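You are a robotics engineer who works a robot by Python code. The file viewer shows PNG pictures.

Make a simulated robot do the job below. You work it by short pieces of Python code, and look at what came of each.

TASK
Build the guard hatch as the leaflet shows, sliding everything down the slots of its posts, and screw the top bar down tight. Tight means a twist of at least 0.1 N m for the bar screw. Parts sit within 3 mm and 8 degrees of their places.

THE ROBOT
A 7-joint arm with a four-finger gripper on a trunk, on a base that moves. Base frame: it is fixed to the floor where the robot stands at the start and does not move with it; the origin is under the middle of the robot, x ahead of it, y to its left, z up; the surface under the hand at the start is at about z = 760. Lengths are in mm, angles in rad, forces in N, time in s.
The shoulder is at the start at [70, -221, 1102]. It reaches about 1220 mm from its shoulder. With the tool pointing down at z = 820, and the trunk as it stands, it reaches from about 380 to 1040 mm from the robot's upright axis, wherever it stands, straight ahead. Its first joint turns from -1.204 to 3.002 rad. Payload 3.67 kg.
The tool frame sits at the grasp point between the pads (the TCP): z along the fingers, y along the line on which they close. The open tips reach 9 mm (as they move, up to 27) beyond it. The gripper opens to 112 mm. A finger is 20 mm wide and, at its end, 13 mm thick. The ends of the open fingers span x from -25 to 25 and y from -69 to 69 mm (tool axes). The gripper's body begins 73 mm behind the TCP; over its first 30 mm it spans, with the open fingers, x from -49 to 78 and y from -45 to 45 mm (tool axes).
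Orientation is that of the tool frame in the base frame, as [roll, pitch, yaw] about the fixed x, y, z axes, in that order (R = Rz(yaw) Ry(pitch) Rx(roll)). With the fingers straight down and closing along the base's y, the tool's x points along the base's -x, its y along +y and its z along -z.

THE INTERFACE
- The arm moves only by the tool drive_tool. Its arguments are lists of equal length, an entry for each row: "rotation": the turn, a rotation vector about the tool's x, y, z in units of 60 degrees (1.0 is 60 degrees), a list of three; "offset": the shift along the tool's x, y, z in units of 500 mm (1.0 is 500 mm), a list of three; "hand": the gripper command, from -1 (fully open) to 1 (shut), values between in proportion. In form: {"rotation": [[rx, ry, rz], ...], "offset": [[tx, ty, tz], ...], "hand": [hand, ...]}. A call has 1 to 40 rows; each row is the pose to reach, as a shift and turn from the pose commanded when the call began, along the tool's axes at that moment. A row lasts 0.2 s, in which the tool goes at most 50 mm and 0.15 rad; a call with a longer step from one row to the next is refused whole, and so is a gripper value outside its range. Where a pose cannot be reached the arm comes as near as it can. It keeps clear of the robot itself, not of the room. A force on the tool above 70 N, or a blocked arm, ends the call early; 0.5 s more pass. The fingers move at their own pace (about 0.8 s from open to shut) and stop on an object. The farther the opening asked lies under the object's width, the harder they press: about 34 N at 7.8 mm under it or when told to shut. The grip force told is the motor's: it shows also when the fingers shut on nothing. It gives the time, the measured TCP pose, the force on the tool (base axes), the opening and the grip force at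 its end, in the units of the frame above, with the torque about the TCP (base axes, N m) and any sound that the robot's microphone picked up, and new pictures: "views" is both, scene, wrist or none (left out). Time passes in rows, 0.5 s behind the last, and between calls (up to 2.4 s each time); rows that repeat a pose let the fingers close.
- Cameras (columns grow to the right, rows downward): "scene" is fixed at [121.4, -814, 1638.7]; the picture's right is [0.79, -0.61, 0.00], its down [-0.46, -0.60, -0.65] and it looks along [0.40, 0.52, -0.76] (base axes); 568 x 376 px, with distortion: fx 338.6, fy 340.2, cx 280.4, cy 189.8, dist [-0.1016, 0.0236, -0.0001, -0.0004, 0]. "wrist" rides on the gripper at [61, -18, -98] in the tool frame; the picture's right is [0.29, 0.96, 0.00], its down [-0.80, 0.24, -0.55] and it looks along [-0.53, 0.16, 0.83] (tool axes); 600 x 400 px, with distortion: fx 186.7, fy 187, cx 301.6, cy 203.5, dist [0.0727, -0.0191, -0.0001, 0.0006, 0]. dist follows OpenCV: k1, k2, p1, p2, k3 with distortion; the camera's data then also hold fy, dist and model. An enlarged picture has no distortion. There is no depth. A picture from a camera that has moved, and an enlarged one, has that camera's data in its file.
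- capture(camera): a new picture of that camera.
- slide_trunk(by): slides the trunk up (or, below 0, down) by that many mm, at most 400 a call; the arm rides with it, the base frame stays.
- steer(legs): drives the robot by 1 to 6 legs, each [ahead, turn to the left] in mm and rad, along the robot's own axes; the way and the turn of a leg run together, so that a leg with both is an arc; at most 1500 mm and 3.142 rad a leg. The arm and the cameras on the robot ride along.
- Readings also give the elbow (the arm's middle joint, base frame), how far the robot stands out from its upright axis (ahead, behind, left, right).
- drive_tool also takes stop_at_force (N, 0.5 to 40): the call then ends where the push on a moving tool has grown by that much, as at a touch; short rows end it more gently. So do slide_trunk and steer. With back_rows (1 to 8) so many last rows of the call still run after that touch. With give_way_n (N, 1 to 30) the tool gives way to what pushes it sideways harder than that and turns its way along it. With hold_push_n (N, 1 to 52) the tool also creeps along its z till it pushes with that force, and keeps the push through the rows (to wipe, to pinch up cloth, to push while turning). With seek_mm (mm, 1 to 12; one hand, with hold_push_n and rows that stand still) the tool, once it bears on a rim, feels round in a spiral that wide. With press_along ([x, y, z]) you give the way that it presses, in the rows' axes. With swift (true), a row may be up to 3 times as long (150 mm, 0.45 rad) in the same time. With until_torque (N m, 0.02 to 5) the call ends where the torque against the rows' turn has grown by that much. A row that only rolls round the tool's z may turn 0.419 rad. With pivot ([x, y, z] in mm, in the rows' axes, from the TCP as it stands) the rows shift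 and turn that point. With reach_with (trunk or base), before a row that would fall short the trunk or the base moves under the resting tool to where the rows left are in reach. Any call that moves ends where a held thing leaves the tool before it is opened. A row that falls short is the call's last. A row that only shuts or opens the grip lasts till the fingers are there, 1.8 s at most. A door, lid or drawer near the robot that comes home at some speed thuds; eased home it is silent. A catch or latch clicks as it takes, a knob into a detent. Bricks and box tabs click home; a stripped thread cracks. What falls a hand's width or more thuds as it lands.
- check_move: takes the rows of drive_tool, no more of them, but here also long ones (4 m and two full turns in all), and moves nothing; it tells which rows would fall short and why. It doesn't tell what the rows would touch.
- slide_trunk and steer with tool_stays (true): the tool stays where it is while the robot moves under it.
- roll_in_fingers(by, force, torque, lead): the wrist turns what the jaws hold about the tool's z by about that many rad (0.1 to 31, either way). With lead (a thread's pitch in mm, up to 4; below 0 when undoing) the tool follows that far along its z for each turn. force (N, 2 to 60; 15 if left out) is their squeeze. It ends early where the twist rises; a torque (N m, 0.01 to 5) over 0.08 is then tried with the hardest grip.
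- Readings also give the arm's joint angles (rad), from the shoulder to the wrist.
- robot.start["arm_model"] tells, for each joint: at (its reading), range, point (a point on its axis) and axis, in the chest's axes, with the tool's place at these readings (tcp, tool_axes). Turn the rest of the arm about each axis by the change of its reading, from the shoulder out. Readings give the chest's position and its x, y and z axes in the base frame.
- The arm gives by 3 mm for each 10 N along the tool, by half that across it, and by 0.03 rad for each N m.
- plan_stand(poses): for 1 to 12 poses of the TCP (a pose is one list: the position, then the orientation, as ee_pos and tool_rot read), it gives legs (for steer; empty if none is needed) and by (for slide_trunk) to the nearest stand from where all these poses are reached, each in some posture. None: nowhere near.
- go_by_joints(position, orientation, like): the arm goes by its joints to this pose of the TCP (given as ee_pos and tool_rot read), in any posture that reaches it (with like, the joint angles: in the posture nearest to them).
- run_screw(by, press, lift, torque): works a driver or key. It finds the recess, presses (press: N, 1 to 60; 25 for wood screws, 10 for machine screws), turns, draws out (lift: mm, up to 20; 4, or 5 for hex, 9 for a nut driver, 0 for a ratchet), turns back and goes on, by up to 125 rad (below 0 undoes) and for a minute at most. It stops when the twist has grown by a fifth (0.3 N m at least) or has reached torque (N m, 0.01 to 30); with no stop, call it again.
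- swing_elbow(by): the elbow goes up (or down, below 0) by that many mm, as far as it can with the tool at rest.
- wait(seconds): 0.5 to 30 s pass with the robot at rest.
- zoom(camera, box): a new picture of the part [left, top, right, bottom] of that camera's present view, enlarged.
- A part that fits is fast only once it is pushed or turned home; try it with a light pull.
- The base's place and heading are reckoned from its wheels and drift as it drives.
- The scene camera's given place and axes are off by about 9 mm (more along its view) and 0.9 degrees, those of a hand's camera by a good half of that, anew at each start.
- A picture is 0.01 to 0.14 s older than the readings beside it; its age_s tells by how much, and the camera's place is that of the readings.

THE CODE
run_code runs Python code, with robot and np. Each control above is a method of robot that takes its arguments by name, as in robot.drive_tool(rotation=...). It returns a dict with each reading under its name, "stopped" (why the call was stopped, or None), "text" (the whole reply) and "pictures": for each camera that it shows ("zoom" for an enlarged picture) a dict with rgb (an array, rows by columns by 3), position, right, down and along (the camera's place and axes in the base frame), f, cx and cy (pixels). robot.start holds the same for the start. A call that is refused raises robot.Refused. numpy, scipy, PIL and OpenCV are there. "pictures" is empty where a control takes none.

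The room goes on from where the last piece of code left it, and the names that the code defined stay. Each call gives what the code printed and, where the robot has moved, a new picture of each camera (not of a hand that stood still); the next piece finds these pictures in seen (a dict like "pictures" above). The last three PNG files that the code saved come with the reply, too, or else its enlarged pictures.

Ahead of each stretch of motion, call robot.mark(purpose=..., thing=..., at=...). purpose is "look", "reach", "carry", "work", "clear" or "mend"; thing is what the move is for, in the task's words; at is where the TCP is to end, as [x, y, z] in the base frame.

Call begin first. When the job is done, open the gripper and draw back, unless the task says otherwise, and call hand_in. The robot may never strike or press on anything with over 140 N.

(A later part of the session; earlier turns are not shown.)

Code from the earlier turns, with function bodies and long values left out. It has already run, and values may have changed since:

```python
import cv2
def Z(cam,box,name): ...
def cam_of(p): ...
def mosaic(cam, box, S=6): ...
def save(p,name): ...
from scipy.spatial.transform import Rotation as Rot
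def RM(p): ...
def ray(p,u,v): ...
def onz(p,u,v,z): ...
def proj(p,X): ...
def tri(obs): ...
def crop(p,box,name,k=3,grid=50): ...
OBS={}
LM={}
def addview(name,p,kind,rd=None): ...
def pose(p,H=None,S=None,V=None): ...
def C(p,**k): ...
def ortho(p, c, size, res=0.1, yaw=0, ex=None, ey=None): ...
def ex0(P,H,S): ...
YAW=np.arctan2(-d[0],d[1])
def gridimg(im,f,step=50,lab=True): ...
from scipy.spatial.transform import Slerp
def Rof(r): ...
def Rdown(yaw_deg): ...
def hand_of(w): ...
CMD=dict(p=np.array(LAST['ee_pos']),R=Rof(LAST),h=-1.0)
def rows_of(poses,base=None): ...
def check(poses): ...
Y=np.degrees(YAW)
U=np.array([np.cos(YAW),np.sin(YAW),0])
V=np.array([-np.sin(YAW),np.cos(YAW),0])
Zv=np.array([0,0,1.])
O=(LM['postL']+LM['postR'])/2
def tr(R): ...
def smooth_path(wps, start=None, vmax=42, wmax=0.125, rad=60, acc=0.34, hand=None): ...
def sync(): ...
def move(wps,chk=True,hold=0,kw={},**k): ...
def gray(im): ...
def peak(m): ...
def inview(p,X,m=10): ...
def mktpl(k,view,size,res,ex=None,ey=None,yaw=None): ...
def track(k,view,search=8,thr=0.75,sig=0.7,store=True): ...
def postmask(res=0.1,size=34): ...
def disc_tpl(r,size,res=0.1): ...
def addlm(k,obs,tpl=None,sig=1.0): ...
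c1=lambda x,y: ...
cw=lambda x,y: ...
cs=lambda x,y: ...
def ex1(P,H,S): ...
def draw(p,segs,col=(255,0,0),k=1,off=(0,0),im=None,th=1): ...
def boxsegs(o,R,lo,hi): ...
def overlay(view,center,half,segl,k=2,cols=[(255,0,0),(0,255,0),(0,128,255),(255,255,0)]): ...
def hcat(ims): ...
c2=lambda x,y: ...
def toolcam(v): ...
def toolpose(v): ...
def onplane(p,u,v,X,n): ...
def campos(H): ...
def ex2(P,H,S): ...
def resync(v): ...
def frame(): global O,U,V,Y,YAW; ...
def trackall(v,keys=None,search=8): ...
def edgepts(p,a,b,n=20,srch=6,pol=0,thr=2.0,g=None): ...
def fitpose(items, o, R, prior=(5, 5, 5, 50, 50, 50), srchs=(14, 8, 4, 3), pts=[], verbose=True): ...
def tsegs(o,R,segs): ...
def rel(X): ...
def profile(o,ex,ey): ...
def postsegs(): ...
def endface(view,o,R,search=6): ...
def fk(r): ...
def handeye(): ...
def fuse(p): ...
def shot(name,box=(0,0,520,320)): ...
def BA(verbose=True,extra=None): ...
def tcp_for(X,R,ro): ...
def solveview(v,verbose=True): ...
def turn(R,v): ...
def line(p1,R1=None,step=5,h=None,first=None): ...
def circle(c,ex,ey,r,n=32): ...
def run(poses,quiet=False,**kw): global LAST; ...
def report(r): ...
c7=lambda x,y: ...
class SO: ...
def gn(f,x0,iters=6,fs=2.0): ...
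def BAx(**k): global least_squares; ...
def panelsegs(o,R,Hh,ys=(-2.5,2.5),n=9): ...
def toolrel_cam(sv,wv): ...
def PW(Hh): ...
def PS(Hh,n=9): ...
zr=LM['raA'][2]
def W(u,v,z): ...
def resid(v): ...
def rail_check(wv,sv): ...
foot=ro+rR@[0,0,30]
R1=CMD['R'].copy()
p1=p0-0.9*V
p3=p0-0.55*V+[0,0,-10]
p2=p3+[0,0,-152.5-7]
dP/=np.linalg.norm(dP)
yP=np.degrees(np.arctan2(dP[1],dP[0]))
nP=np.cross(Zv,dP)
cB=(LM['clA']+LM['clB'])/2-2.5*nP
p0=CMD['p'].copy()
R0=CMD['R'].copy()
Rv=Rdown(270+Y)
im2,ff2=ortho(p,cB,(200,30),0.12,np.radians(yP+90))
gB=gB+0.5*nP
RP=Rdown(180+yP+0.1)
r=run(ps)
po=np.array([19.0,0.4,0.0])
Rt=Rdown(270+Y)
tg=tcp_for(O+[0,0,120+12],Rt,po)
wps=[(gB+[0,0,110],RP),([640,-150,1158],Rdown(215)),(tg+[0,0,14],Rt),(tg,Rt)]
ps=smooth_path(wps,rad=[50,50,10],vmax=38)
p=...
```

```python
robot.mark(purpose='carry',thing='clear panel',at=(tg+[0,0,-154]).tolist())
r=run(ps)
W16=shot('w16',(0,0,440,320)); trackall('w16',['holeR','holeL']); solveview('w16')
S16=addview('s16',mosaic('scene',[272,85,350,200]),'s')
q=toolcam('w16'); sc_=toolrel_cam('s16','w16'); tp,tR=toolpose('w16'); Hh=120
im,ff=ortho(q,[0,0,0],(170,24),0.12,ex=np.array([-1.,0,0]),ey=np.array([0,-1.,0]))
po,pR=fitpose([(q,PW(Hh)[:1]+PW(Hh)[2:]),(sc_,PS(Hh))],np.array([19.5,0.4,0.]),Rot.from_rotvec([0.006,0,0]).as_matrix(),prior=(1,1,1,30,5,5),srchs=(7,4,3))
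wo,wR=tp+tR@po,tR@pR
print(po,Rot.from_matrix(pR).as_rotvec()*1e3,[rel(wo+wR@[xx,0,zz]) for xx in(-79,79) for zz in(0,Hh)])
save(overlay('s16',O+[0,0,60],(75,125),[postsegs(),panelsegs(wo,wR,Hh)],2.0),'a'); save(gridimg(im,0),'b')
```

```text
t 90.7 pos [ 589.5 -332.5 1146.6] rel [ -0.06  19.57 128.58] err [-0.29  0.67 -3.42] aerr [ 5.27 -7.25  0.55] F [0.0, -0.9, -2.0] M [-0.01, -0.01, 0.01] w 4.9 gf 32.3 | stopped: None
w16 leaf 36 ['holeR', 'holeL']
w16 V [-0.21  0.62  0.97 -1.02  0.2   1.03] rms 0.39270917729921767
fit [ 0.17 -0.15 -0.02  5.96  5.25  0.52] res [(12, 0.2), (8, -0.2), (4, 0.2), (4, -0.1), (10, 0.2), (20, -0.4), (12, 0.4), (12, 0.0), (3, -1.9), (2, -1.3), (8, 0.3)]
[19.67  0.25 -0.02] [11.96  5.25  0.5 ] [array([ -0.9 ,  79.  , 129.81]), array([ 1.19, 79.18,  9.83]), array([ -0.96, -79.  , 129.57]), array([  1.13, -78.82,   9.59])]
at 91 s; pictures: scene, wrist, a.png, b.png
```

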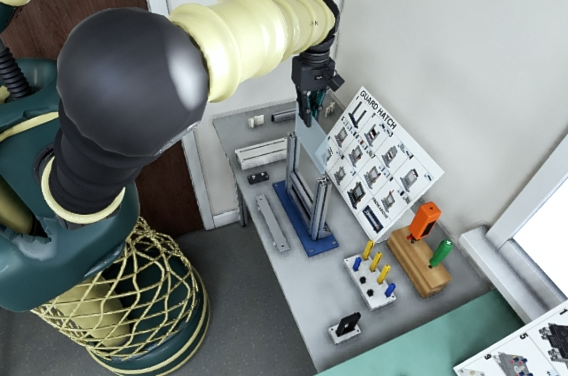

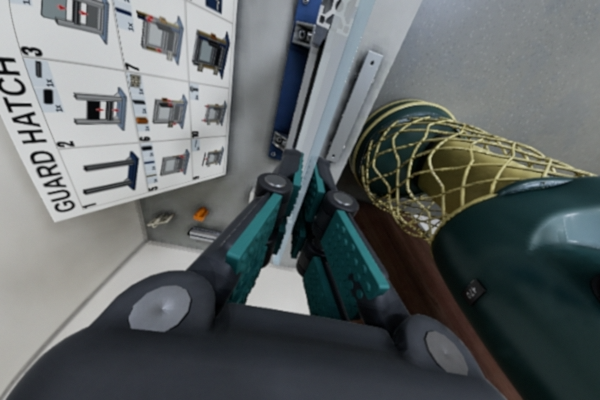

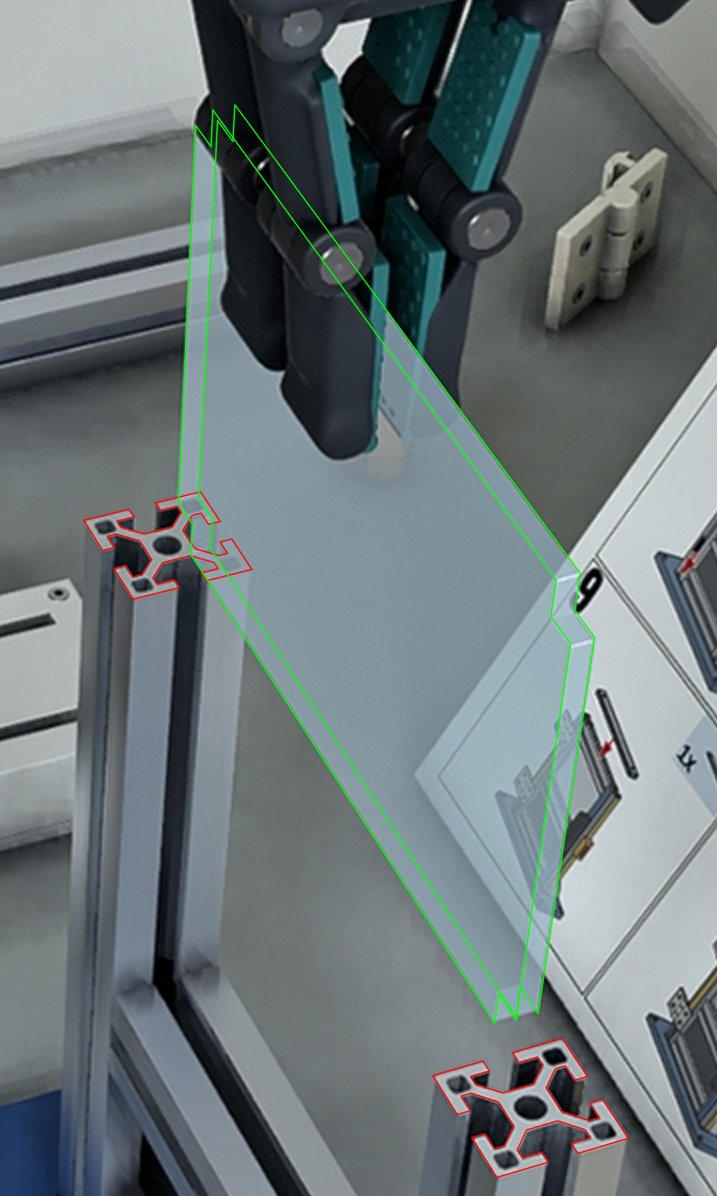

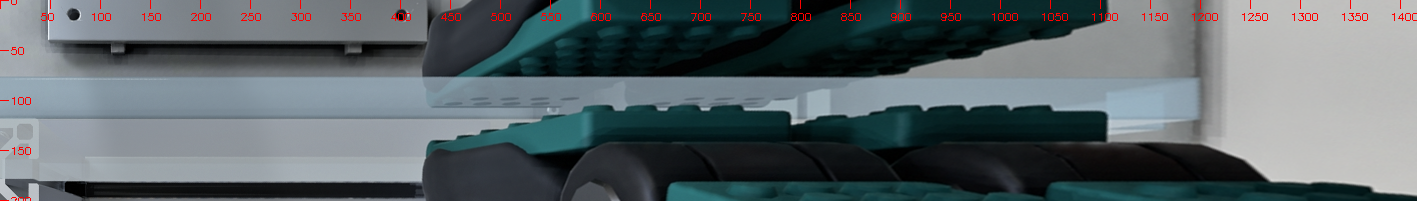

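```python
resync('w16')
pR=Rot.from_rotvec([0.012,0.004,0.0005]).as_matrix(); foot=po+pR@[0,0,120]
Rt=Rdown(270+Y)@pR.T; p1=tcp_for(O+[0,0,3],Rt,foot); print(p1-CMD['p'])
ps=[(CMD['p']*.5+p1*.5,Slerp([0,1],Rot.from_matrix([CMD['R'],Rt]))(0.5).as_matrix(),1.0),(p1,Rt,1.0)]+line(p1+[0,0,-7],Rt,2.5,first=p1)
r=run(ps,stop_at_force=5)
W17=shot('w17',(0,0,440,320)); trackall('w17',['holeR','holeL']); solveview('w17')
S17=addview('s17',mosaic('scene',[272,85,350,200]),'s')
q=toolcam('w17'); sc_=toolrel_cam('s17','w17'); tp,tR=toolpose('w17')
print(tp-CMD['p'],Rot.from_matrix(tR@CMD['R'].T).as_rotvec()*1e3)
PS2=[s_ for i,s_ in enumerate(PS(Hh)) if i!=3]
po2,pR2=fitpose([(q,PW(Hh)[:1]+PW(Hh)[2:]),(sc_,PS2)],po,pR,prior=(1,1,1,10,3,3),srchs=(4,3))
wo,wR=tp+tR@po2,tR@pR2
print([rel(wo+wR@[xx,0,zz]) for xx in(-79,79) for zz in(0,Hh)])
save(hcat([overlay('s17',LM[k]+[0,0,8]+sg*8*V,(25,28),[],5) for k,sg in(('postL',-1),('postR',1))]),'a')
```

```text
resync dp [-0.87  0.93 -2.2 ] da [ 5.08 -7.09  0.15]
[ 0.89 -0.24 -6.75]
t 92.2 pos [ 588.4 -333.1 1133.7] rel [ -0.96  18.7  115.68] err [-1.41 -0.61 -0.38] aerr [-1.51  2.07 -2.9 ] F [0.7, -0.1, -1.3] M [0.02, 0.02, 0.04] w 4.9 gf 32.9 | stopped: None
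w17 leaf 34 ['holeR', 'holeL']
w17 V [ 0.9   0.46  0.83 -0.86  0.5   1.79] rms 0.3397978579238819
[-0.87  0.05  0.05] [-3.62  3.08 -1.52]
fit [ 0.29 -0.03 -0.25 -2.99  2.84 -0.11] res [(11, 0.0), (8, -0.2), (4, 0.4), (4, -0.2), (10, 0.3), (20, -1.2), (12, 0.4), (11, 0.2), (2, -0.6), (8, 0.3)]
[array([ -0.74,  78.52, 115.81]), array([-1.34, 77.66, -4.18]), array([ -0.96, -79.47, 116.94]), array([ -1.56, -80.33,  -3.05])]
at 92 s; pictures: scene, wrist, a.png
```

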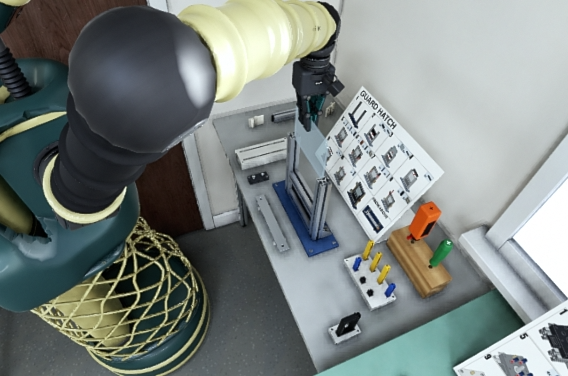

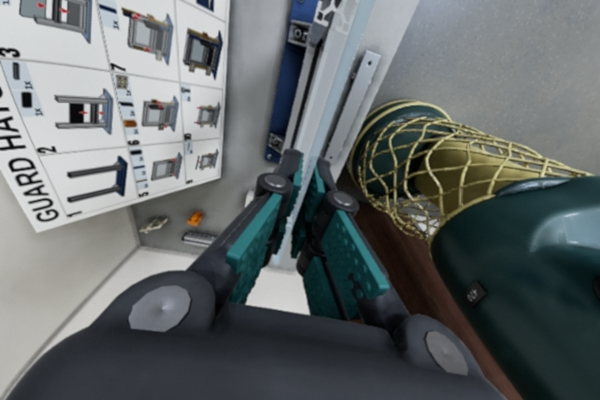

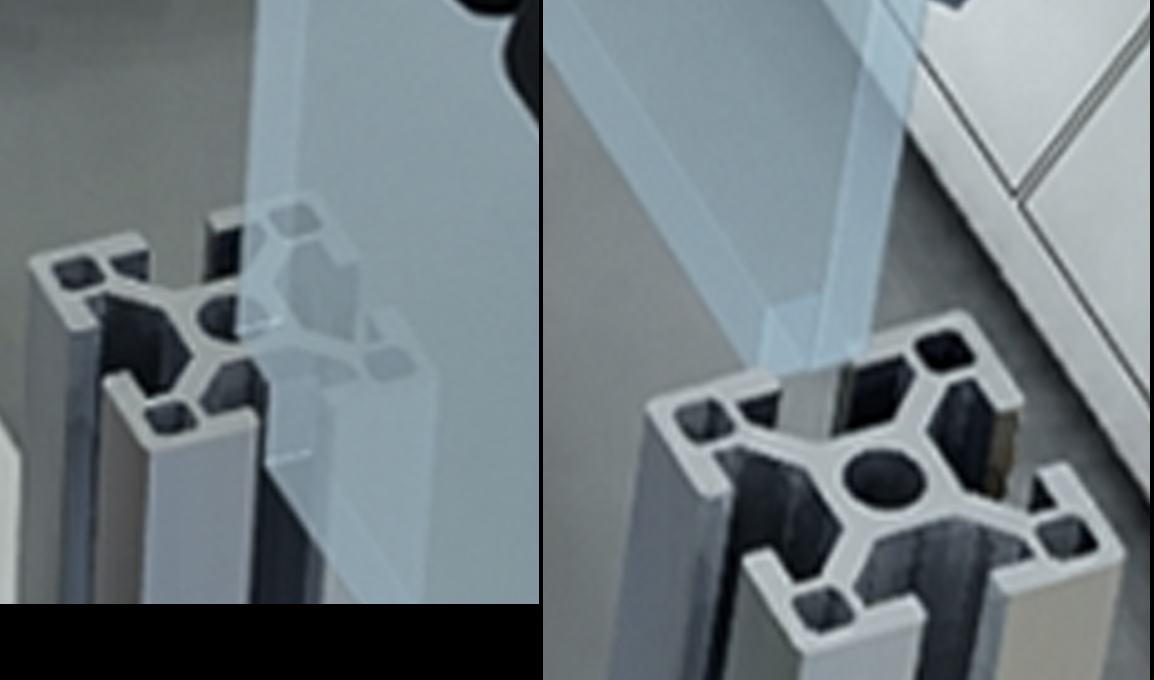

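```python
resync('w17')
pR=Rot.from_rotvec([0.011,0.005,0.0005]).as_matrix(); foot=po+pR@[0,0,120]
print('now',rel(CMD['p']+CMD['R']@foot))
Rt=Rdown(270+Y)@pR.T; p1=tcp_for(O+0.1*U+[0,0,-5],Rt,foot); print(p1-CMD['p'])
p3=p1+[0,0,-12]; p2=p1+[0,0,-137-7]
ps=[(p1,Rt,1.0)]+line(p3,Rt,2,first=p1)+line(p2,Rt,6,first=p3)
r=run(ps,stop_at_force=7)
print('foot',rel(np.array(r['ee_pos'])+Rt@foot))
save(mosaic('scene',[272,120,345,220]),'a')
```

```text
resync dp [-0.87  0.05  0.05] da [-3.62  3.08 -1.52]
now [-1.24 -0.82 -3.87]
[ 0.97 -0.07 -1.03]
t 99.5 pos [ 590.9 -332.9  995. ] rel [  1.4   19.56 -23.02] err [ 1.   -0.38  0.  ] aerr [-2.57 -1.79 -2.91] F [-0.3, 0.2, -0.9] M [0.06, 0.0, 0.05] w 4.9 gf 32.5 | stopped: stopped in row 29: the force on the tool changed by as much as was asked; the commanded pose now lies on the row's line, as far along as the tool got
foot [   1.16   -0.1  -143.1 ]
at 100 s; pictures: scene, wrist, a.png
```

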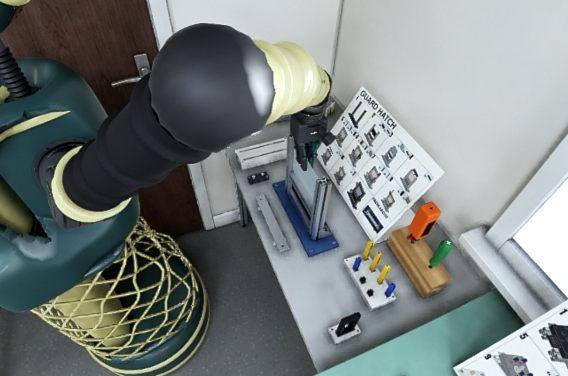

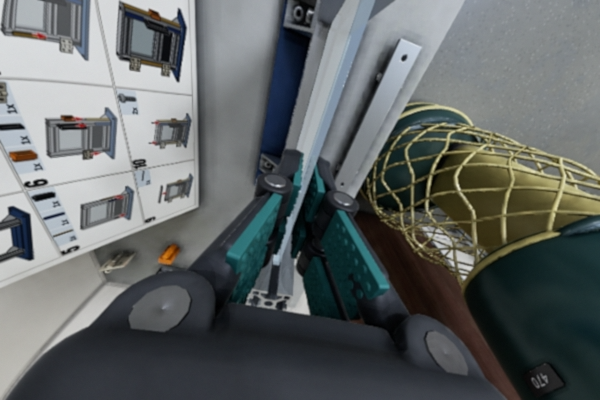

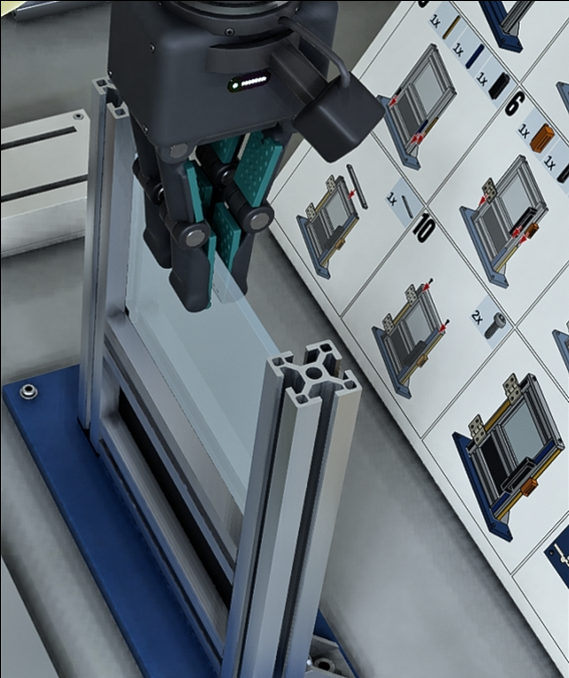

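```python
gC=W(166.3-4,481.7,zr); RC=Rdown(180+Y)
robot.mark(purpose='clear',thing='clear panel',at=[590,-331,1060])
p0=CMD['p'].copy(); R0=CMD['R'].copy(); Rv=Rdown(270+Y)
ps=[(p0,R0,hand_of(24))]*2
ps+=smooth_path([(p0+[0,0,58],Rv,hand_of(30))],start=(p0,R0,hand_of(24)),vmax=40)
r=run(ps)
robot.mark(purpose='reach',thing='third rail',at=gC.tolist())
r=move([(W(25,150,1085),Rdown(225),hand_of(40)),(W(150,460,985),RC,hand_of(46)),(gC+[0,0,75],RC,hand_of(46))],rad=70)
W18=shot('w18',(0,0,600,330)); trackall('w18',['prack2']); print(resid('w18'))
save(cv2.resize(W18['rgb'],None,fx=0.35,fy=0.35,interpolation=cv2.INTER_AREA),'a')
im,ff=ortho(C('w18'),W(166.3,481.7,zr),(200,50),0.12,np.radians(Y+90)); save(gridimg(im,0),'b'); print(im.shape,r['elbow'],r['joint angles'])
```

```text
t 101.8 pos [ 590.3 -333.7 1054.3] rel [ 1.03 18.63 36.28] err [ 0.4  -1.18  1.3 ] aerr [ 2.47 -2.34 -2.43] F [0.9, -0.3, 0.3] M [0.0, -0.03, 0.06] w 29.8 gf 0.0 | stopped: None
t 106.3 pos [870.   69.8 865.8] rel [ 163.54  481.92 -152.22] err [ 1.25 -0.12  1.55] aerr [-0.22 -3.05  3.18] F [0.8, 1.1, 0.2] M [0.0, 0.03, 0.02] w 45.4 gf 0.0 | stopped: None
w18 leaf 0 []
{}
(417, 1667, 3) [511.9, -105.3, 1356.7] [2.162, -0.201, 0.326, 1.265, -0.209, -0.902, 0.744]
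at 106 s; pictures: scene, wrist, a.png, b.png
```

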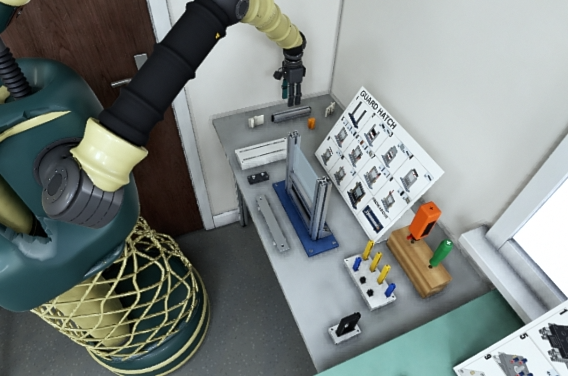

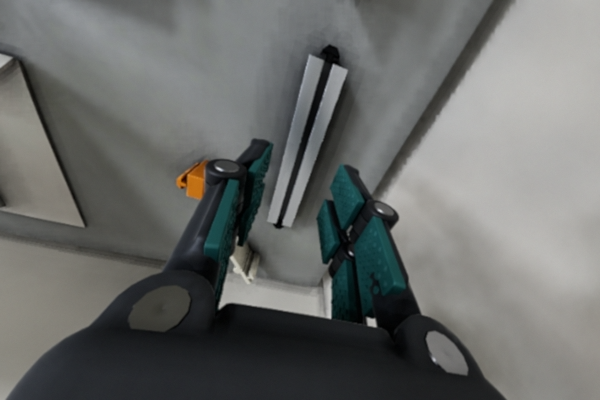

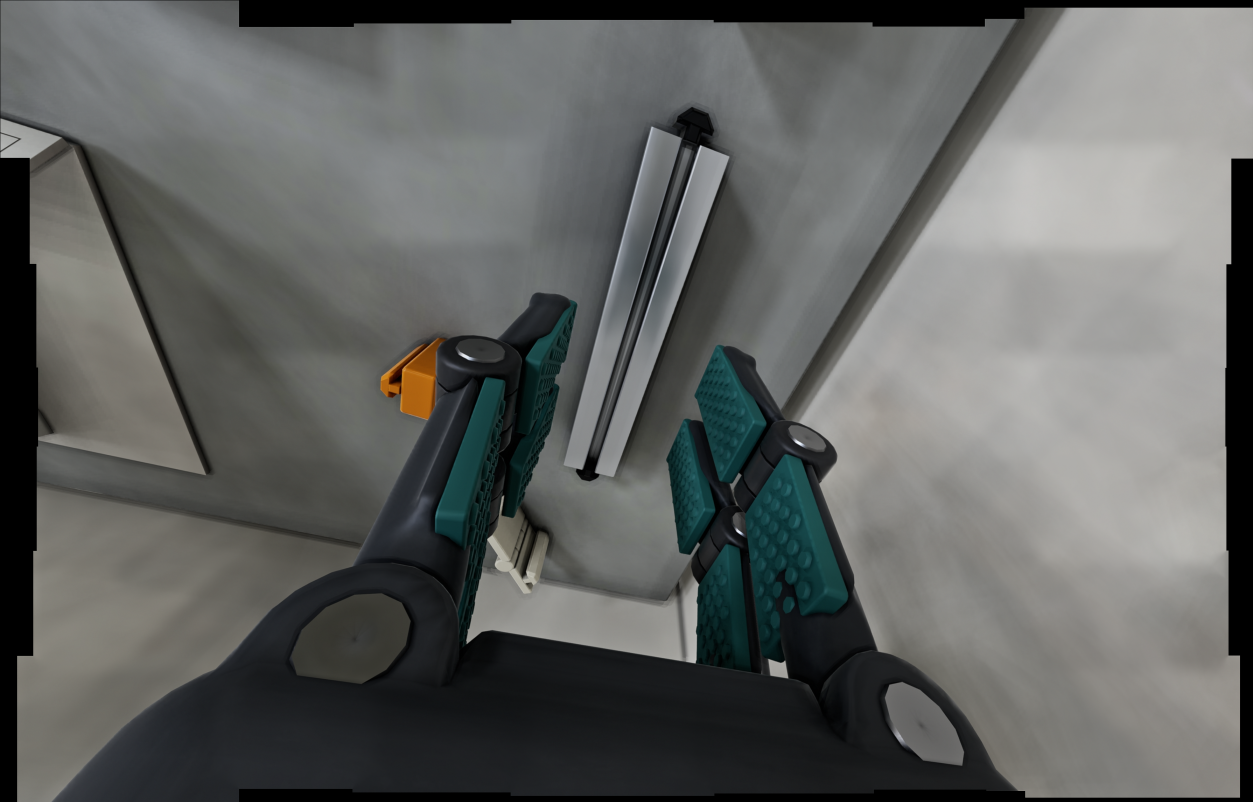

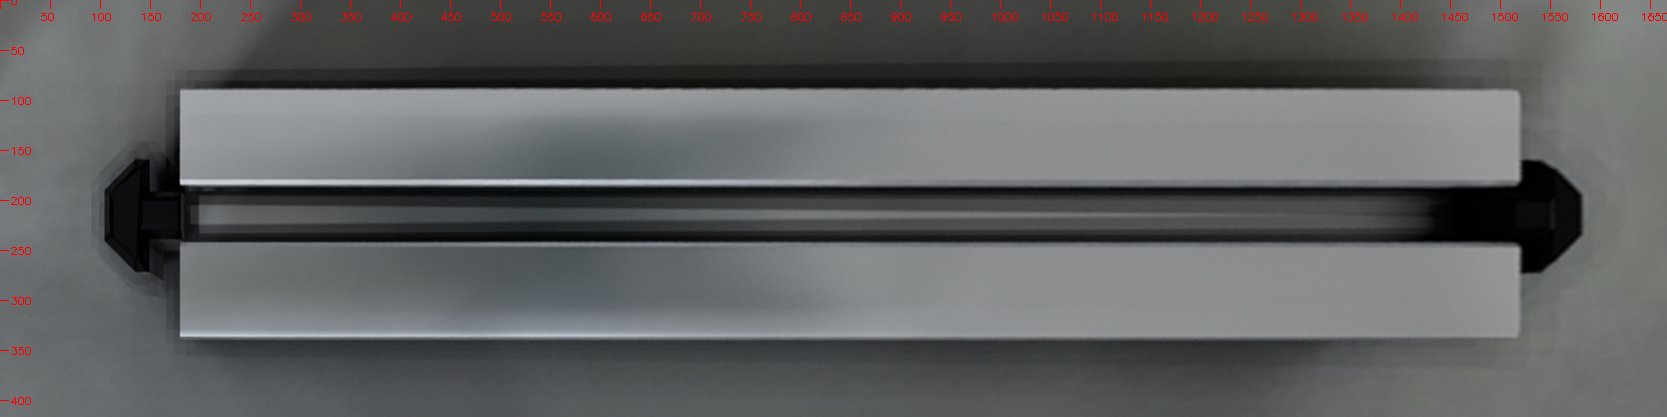

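```python
resync('w18')
gC=W(167.6-3,480.8,zr+1.5)
ps=smooth_path([(gC,RC,hand_of(44))],vmax=26)
ps+=[(gC,RC,hand_of(44)),(gC,RC,1.0),(gC,RC,1.0)]
r=run(ps)
assert 28<r['width']<31.5 and not r['stopped']
ro=np.array([-3.0,0.2,0.]); Rt=Rdown(270+Y); tg=tcp_for(O+[0,0,30+8],Rt,ro)
robot.mark(purpose='carry',thing='third rail',at=(tg+[0,0,-40]).tolist())
r=move([(gC+[0,0,110]-5*U-5*V,RC),(W(70,330,1020),Rdown(190)),(W(10,150,1080),Rdown(240)),(tg+[0,0,20],Rt),(tg,Rt)],rad=[50,60,60,16],vmax=38)
W19=shot('w19',(0,0,440,330)); trackall('w19',['holeR']); solveview('w19')
S19=addview('s19',mosaic('scene',[285,120,345,200]),'s')
q=toolcam('w19'); tp,tR=toolpose('w19'); print(tp-CMD['p'],Rot.from_matrix(tR@CMD['R'].T).as_rotvec()*1e3)
im,ff=ortho(q,[0,0,0],(200,44),0.12,ex=np.array([-1.,0,0]),ey=np.array([0,-1.,0])); save(gridimg(im,0),'a'); print(im.shape)
im,ff=ortho(C('w19'),LM['postR'],50,0.08,YAW); save(gridimg(im,0),'b')
```

```text
resync dp [ 1.68 -1.28  1.84] da [-0.83 -2.34  3.13]
t 108.4 pos [867.7  68.1 788.8] rel [ 161.78  479.67 -229.22] err [-3.02 -0.34 -1.95] aerr [-1.44  4.54  1.19] F [-0.3, 0.2, -0.8] M [-0.01, -0.04, -0.02] w 29.9 gf 33.7 | stopped: None
   mean force : [0.08, 0.49, 0.12]
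t 114.0 pos [ 579.9 -352.7 1055. ] rel [-3.95 -2.45 36.98] err [-3.85  1.63 -1.02] aerr [ 2.46  5.12 -5.42] F [-0.1, -0.2, -0.5] M [-0.01, -0.03, -0.01] w 29.9 gf 33.8 | stopped: None
w19 leaf 29 ['holeR']
w19 V [ 0.98 -0.22 -0.28 -0.14 -0.71  1.36] rms 0.7572003194418782
[-1.95  1.5  -1.16] [ 1.95  3.92 -3.4 ]
(367, 1667, 3)
at 114 s; pictures: scene, wrist, a.png, b.png
```

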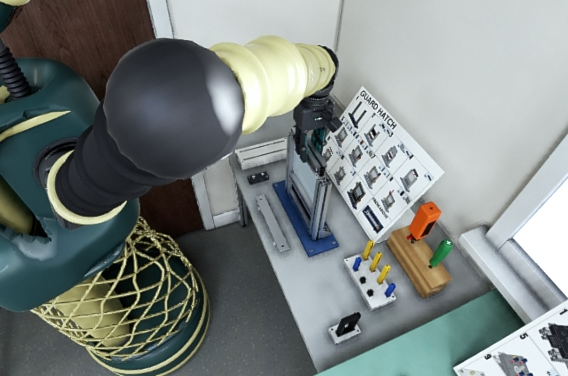

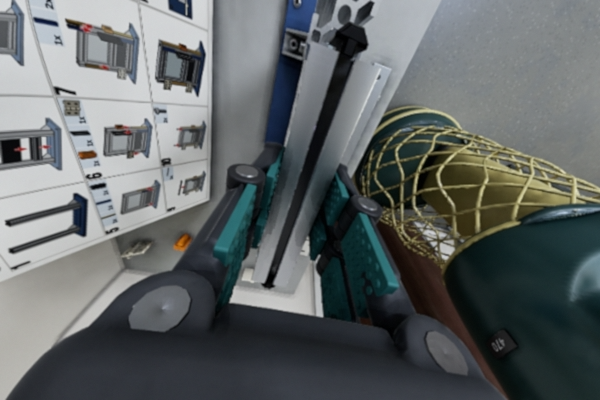

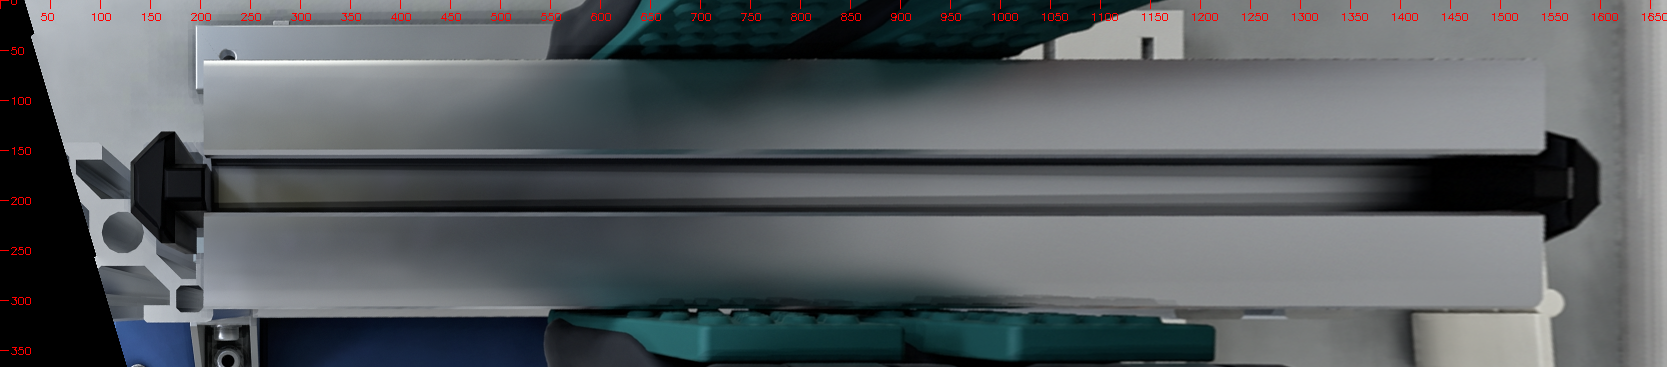

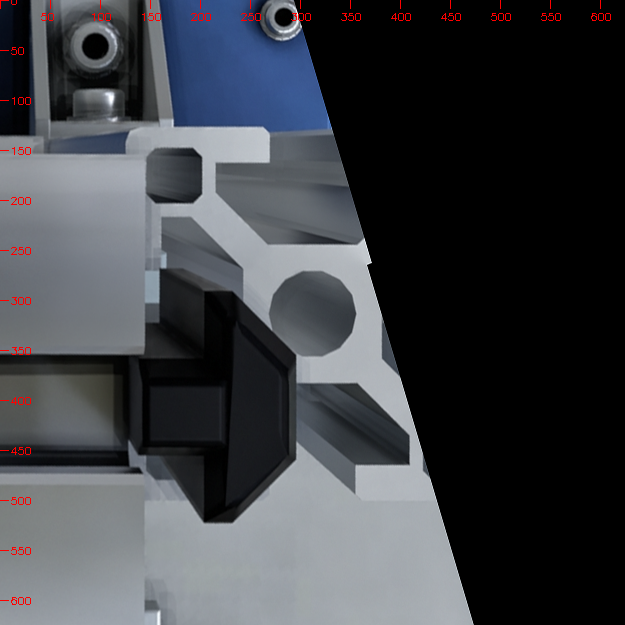

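```python
resync('w19')
ro=np.array([-4.2,0,-1.0]); ER=ro+[79.6,0,30]; vR=rel(LM['postR'])[1]+15
def railpose(dv,z,tilt):
    R=Rot.from_rotvec(U*tilt*1e-3).as_matrix()@Rdown(270+Y)
    return (tcp_for(O+(vR+dv)*V+[0,0,z],R,ER),R,1.0)
print(rel(CMD['p']+CMD['R']@ER))
ps=[railpose(1.2,4,12),railpose(1.2,2.5,25),railpose(1.2,0.3,25),railpose(1.2,-2,25),railpose(0.5,-2.2,25),railpose(0.0,-2.2,24),railpose(0.0,-2.5,16),railpose(0.0,-3,8),railpose(0.1,-4,3),railpose(0.2,-6,0)]
ps+=[railpose(0.4,z,0) for z in np.arange(-9,-40,-3.)]
r=run(ps,stop_at_force=7)
print('right bottom edge',rel(np.array(r['ee_pos'])+Rof(r)@ER))
save(mosaic('scene',[272,120,345,220]),'a')
```

```text
resync dp [-1.95  1.5  -1.16] da [ 1.95  3.92 -3.4 ]
[ -2.46 -77.44   7.78]
t 118.7 pos [ 583. -355. 1015.] rel [-0.35 -3.84 -3.02] err [-0.26  0.36  0.  ] aerr [-2.61 -1.97  2.58] F [-0.6, -0.1, 0.0] M [-0.06, 0.02, -0.03] w 29.9 gf 33.7 | stopped: stopped in row 21: the force on the tool changed by as much as was asked; the commanded pose now lies on the row's line, as far along as the tool got
right bottom edge [ -0.08 -79.3  -31.87]
at 119 s; pictures: scene, wrist, a.png
```

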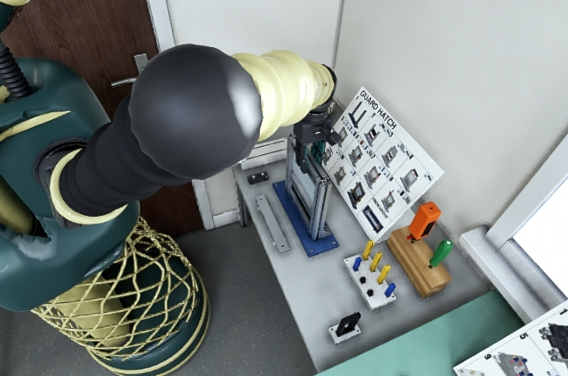

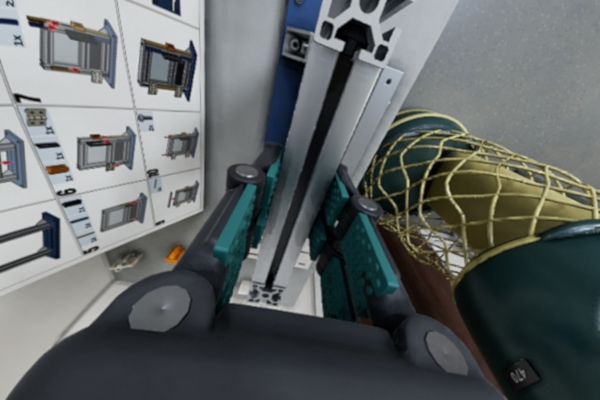

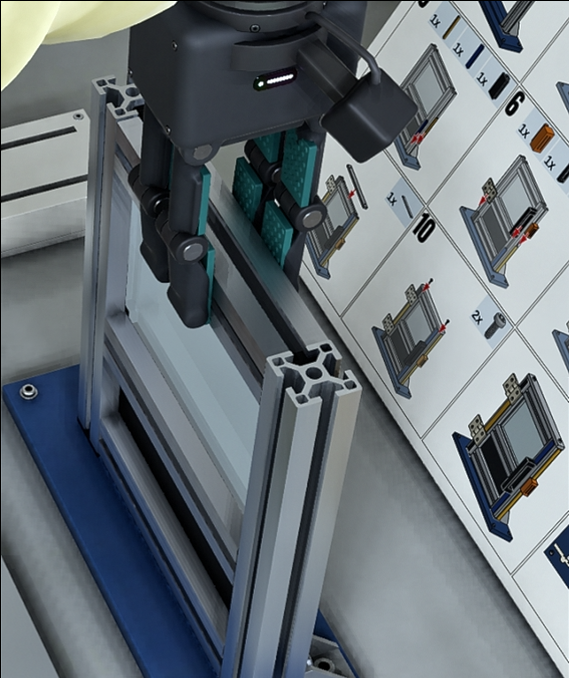

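```python
W20=shot('w20',(0,0,440,330)); trackall('w20',['holeR']); solveview('w20')
for v in('w19','w20'):
    p=C(v); im,f_=ortho(p,LM['postR'],14,0.05,YAW); g=gray(im)
    m=cv2.matchTemplate(g,disc_tpl(3.4,9,0.05),cv2.TM_CCOEFF_NORMED); x,y,sc=peak(m); X=f_(x+90,y+90); print(v,X-LM['postR'],sc)
    if sc>0.7: OBS[v,'postR']=(*proj(p,X)[0],1.0)
so=BAx(verbose=['w19','w20'])
cw=lambda x,y:(C('w0'),400+(x+.5)/2.5-.5,80+(y+.5)/2.5-.5)
cs=lambda x,y:(C('s0'),780+(x+.5)/2.2-.5,980+(y+.5)/2.2-.5)
D={'Y1':[(1003,1145),(906,1082),(593,70),(627,124)],'Y2':[(706,959),(602,892),(701,232),(739,290)],'Y3':[(391,759),(280,690),(813,403),(853,463)],
'B2':[(200,567),(92,497),(889,656),(927,715)],'B1':[(1047,713),(950,651),(428,294),(461,350)],'K1':[(874,542),(781,477),(489,558),(521,615)],'K2':[(588,345),(490,277),(594,731),(629,789)]}
ST={}
for k,(a,b,c,d) in D.items():
    L,e1=tri([cw(*a),cs(*c)]); R_,e2=tri([cw(*b),cs(*d)]); ST[k]=(L+R_)/2
    print(k,rel(ST[k]),ST[k][2].round(1),'w',np.linalg.norm(L-R_).round(1),np.round([e1[0],e2[0]],2))
print('rack',rel(LM['rackscr']),LM['rackscr'])
ims=[ortho(C('w0'),ST[k]+5*U,24,0.08,YAW)[0] for k in('Y1','Y2','B1','K1')]
save(hcat([gridimg(i,0) for i in ims]),'a')
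```

```text
w20 leaf 27 ['holeR']
w20 V [ 0.64 -0.8   0.48 -0.65  1.07 -1.82] rms 0.3932124211486886
w19 [ 0.   -0.12  0.  ] 0.5824800133705139
w20 [ 0.54 -2.74  0.  ] -1
H [ 4.08 -1.76 -0.08 -7.8  -8.44 -6.74] S [  5.65   2.9    0.11   0.35   7.21 -19.61] cam [ 65.38 -14.97 -96.22]
w19 [ 0.89 -0.21 -0.45 -0.12 -0.72  1.19] n 30 rms 0.67 {'holeR': 3.5}
w20 [ 0.56 -0.74  0.31 -0.81  1.04 -2.06] n 28 rms 0.21 {}
held []
dx 0.0 sdH [0.32 0.82 1.17 0.75 0.84 1.28]
frame [ 584.38 -351.39 1017.9 ] -15.406 189.78
Y1 [  95.93 -219.99 -152.32] 865.6 w 13.4 [0.   0.05]
Y2 [  96.19 -260.19 -152.4 ] 865.5 w 13.7 [0.02 0.1 ]
Y3 [  96.05 -300.05 -152.24] 865.7 w 13.5 [0. 0.]
B2 [  95.96 -339.9  -182.21] 835.7 w 13.0 [0.19 0.23]
B1 [  52.1  -240.03 -181.88] 836.0 w 13.3 [0.36 0.12]
K1 [  52.23 -280.12 -222.96] 794.9 w 13.3 [0.03 0.09]
K2 [  52.28 -320.05 -222.21] 795.7 w 13.0 [0.21 0.23]
rack [  48.06 -208.11 -237.39] [ 575.43 -564.79  780.52]
at 119 s; pictures: a.png
```

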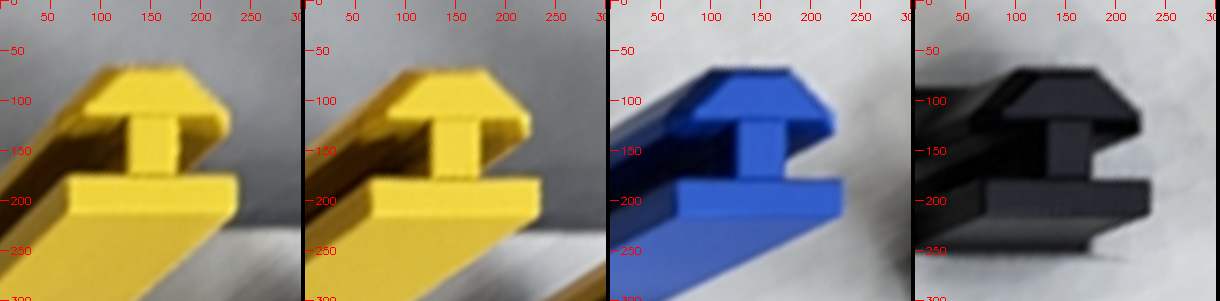

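```python
STL={'K':30,'B':70,'Y':100}
for k in ST:
    q_=rel(ST[k]); ST[k]=W(q_[0],q_[1],765.6+STL[k[0]])
RS=Rdown(180+Y)
def strip_grasp(k):
    g=ST[k]+(5.0-15)*U; g[2]=807.5 if k[0]=='K' else ST[k][2]+5; return g
g=strip_grasp('K2'); print(g)
robot.mark(purpose='clear',thing='third rail',at=(CMD['p']+[0,0,45]).tolist())
resync('w20')
p0=CMD['p'].copy(); R0=CMD['R'].copy()
ps=[(p0,R0,hand_of(46))]*2+smooth_path([(p0+[0,0,42],R0,hand_of(46))],start=(p0,R0,hand_of(46)),vmax=40)
r=run(ps)
robot.mark(purpose='reach',thing='black strip',at=g.tolist())
r=move([(W(0,-170,1075),Rdown(220),hand_of(34)),(g+[0,0,190]+10*V,Rdown(180+Y+5),hand_of(26)),(g+[0,0,50],RS,hand_of(24))],rad=70)
W21=shot('w21',(0,0,600,330)); trackall('w21',['rackscr','bFR','bBR']); solveview('w21')
save(cv2.resize(W21['rgb'],None,fx=0.35,fy=0.35,interpolation=cv2.INTER_AREA),'a'); print(r['joint angles'],r['elbow'])
```

```text
[ 540.12 -671.16  807.5 ]
resync dp [ 0.13 -0.18  0.51] da [-2.63 -0.65  0.46]
t 120.4 pos [ 583.5 -354.5 1056.5] rel [-0.03 -3.24 38.6 ] err [ 0.11  1.04 -1.01] aerr [ 0.01 -1.32  2.11] F [-0.8, -0.1, 1.0] M [0.0, -0.04, 0.01] w 45.6 gf 0.1 | stopped: None
t 125.3 pos [ 540.4 -669.1  857.1] rel [  42.   -317.98 -160.8 ] err [ 0.28  2.06 -0.4 ] aerr [ 4.87 -3.4   4.3 ] F [0.4, -0.1, 0.1] M [0.03, 0.02, 0.01] w 23.6 gf 0.2 | stopped: None
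w21 leaf 14 ['rackscr', 'bFR', 'bBR']
w21 V [ 0.26 -0.86  0.2  -1.07 -0.92  0.83] rms 0.4447069596052004
[2.491, 1.702, 0.695, 1.895, -1.662, -1.635, 0.503] [63.0, -738.5, 1052.8]
at 125 s; pictures: scene, wrist, a.png
```

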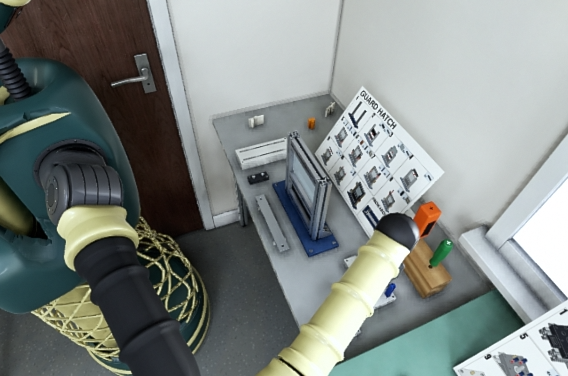

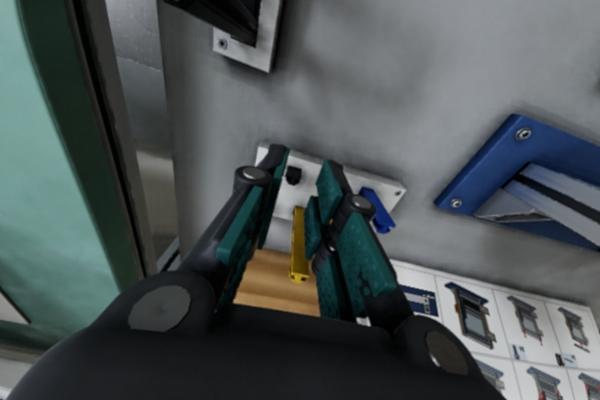

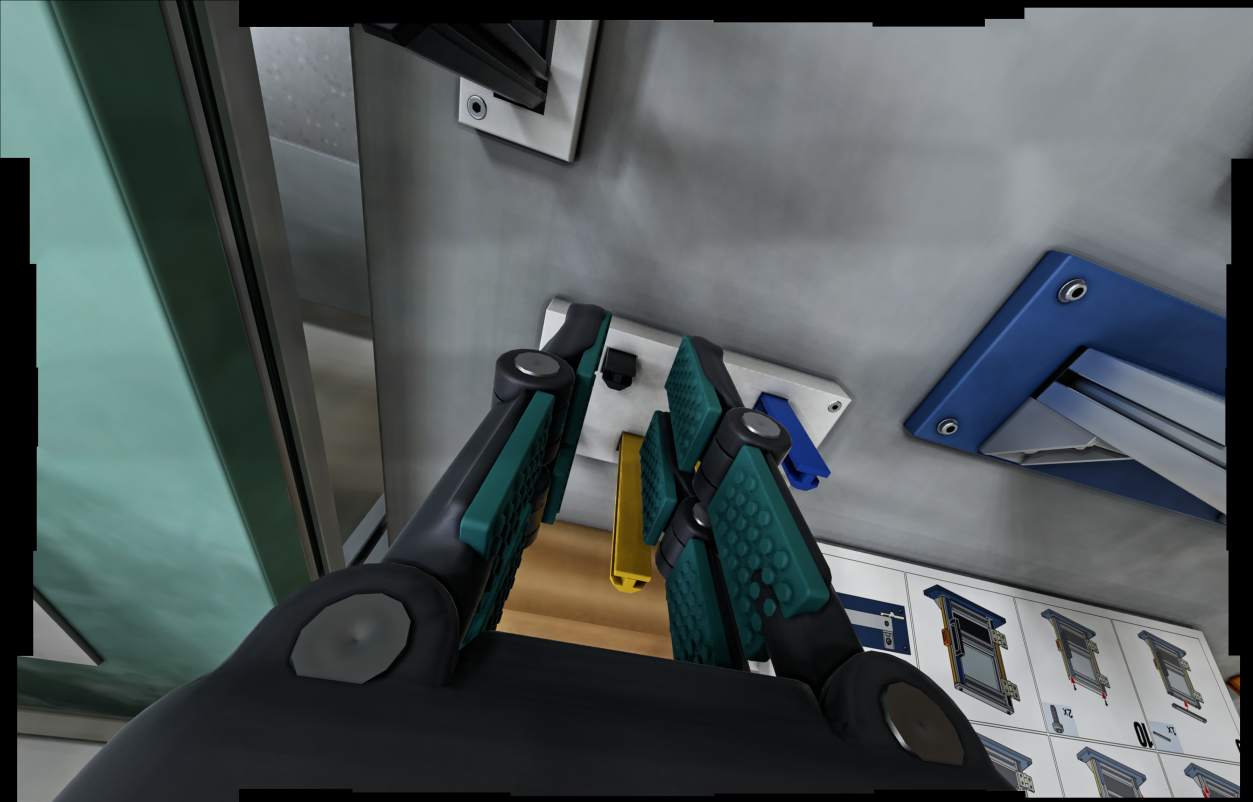

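```python
def stripsegs(o,R,L=None,faces=(0,)):
    P=[(0,-6.7),(0,6.7),(-3,6.7),(-3,1.9),(-7.9,1.9),(-7.9,6.5),(-8.9,6.5),(-11.7,3.3),(-11.7,-3.3),(-8.9,-6.5),(-7.9,-6.5),(-7.9,-1.9),(-3,-1.9),(-3,-6.7),(0,-6.7)]
    sg=[(o+R@[a[0],a[1],z],o+R@[b[0],b[1],z]) for z in faces for a,b in zip(P[:-1],P[1:])]
    if L: sg+=[(o+R@[0,y,0],o+R@[0,y,L]) for y in(-6.7,6.7)]+[(o+R@[0,-6.7,L],o+R@[0,6.7,L])]
    return sg
def bright(p,gm=0.6):
    g=dict(C(p) if isinstance(p,str) else p); g['rgb']=(255*(g['rgb']/255.)**gm).astype(np.uint8); g.pop('sm',None); return g
so=BAx(verbose=['w21'])
ims=[overlay(bright('w21'),ST[k],(14,16),[stripsegs(ST[k],RS,14)],kk) for k,kk in(('K2',2.6),('Y3',1.7),('B1',2.4))]
save(hcat(ims),'a')
```

```text
H [ 4.02 -1.68 -0.03 -8.09 -8.62 -6.37] S [  5.46   2.77   0.65   0.47   7.37 -19.06] cam [ 65.26 -15.   -96.23]
w21 [ 0.13 -0.32  0.11 -0.7  -0.4   0.63] n 17 rms 0.19 {}
held []
dx 0.0 sdH [0.27 0.81 1.17 0.67 0.73 0.96]
frame [ 584.43 -351.25 1017.98] -15.436 189.68
at 125 s; pictures: a.png
```

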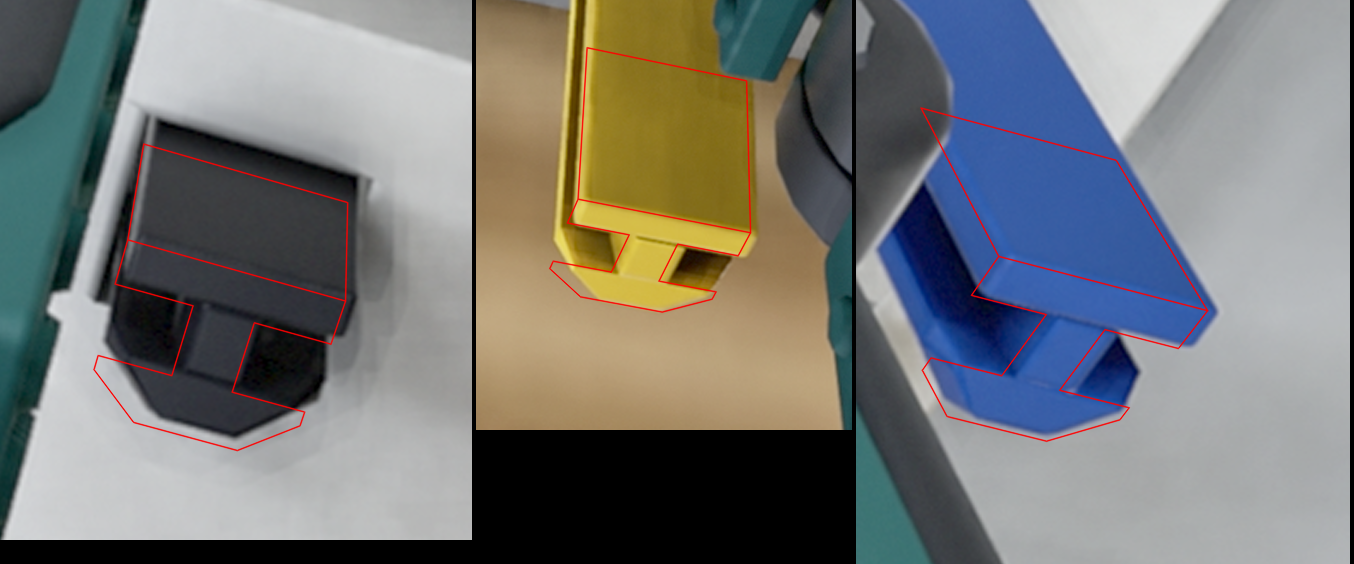

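```python
resync('w21')
g=strip_grasp('K2')+0.1*V
ps=smooth_path([(g,RS,hand_of(24))],vmax=20)
ps+=[(g,RS,hand_of(24)),(g,RS,1.0),(g,RS,1.0)]
r=run(ps)
W22=shot('w22',(160,80,600,330)); trackall('w22',['rackscr','bFR','bBR']); solveview('w22')
tp,tR=toolpose('w22'); so_=tR.T@(ST['K2']-tp); print(so_,tp-g)
q=toolcam('w22')
save(overlay(bright(q),np.array([-10,0,15.]),(30,35),[stripsegs(so_*[1,0,1]+[0,0.3,0],np.eye(3),30)],1.5),'a')
tg=tcp_for(LM['postL']-18.95*U+[0,0,30+8],RS,so_*[1,0,1]+[0,0.3,0])
ps=smooth_path([(g+[0,0,110],RS),(W(-45,-190,1090),RS),(tg+[0,0,18],RS),(tg,RS)],rad=[60,90,14],vmax=40)
print(robot.check_move(**rows_of(ps))['text'])
for p,R,h in ps: print(rel(p),end=' ')
```

```text
resync dp [ 1.12  1.13 -0.62] da [ 3.91 -4.89  5.36]
t 127.8 pos [ 539.  -670.9  807.1] rel [  41.28 -320.21 -210.88] err [-1.15  0.16 -0.4 ] aerr [ 2.77  0.27 -4.71] F [0.5, 3.6, 0.1] M [0.11, -0.01, 0.03] w 14.0 gf 33.4 | stopped: None
   mean force : [0.11, 0.34, 0.88]
w22 leaf 5 ['rackscr', 'bBR']
w22 V [ 0.29  0.95 -0.33 -1.27  0.18  0.29] rms 0.26521108056301085
[-9.67 -0.18 10.58] [ 0.35  0.01 -1.32]
every row is in reach
[  42.43 -320.06 -197.28] [  42.43 -320.06 -170.87] [  41.45 -318.6  -132.14] [  35.14 -309.22  -95.14] [  23.29 -291.58  -62.78] [   8.74 -269.95  -34.01] [  -5.82 -248.28   -5.27] [ -19.92 -225.4    22.71] [ -31.2 -196.6   46. ] [ -38.22 -162.04   61.96] [ -40.52 -124.12   69.49] [-38.98 -85.36  70.02] [-36.75 -46.61  69.28] [-34.52  -7.85  68.54] [-32.29  30.9   67.8 ] [-30.06  69.66  67.06] [-28.66  93.91  61.72] [-28.62  94.53  48.59]
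at 128 s; pictures: scene, wrist, a.png
```

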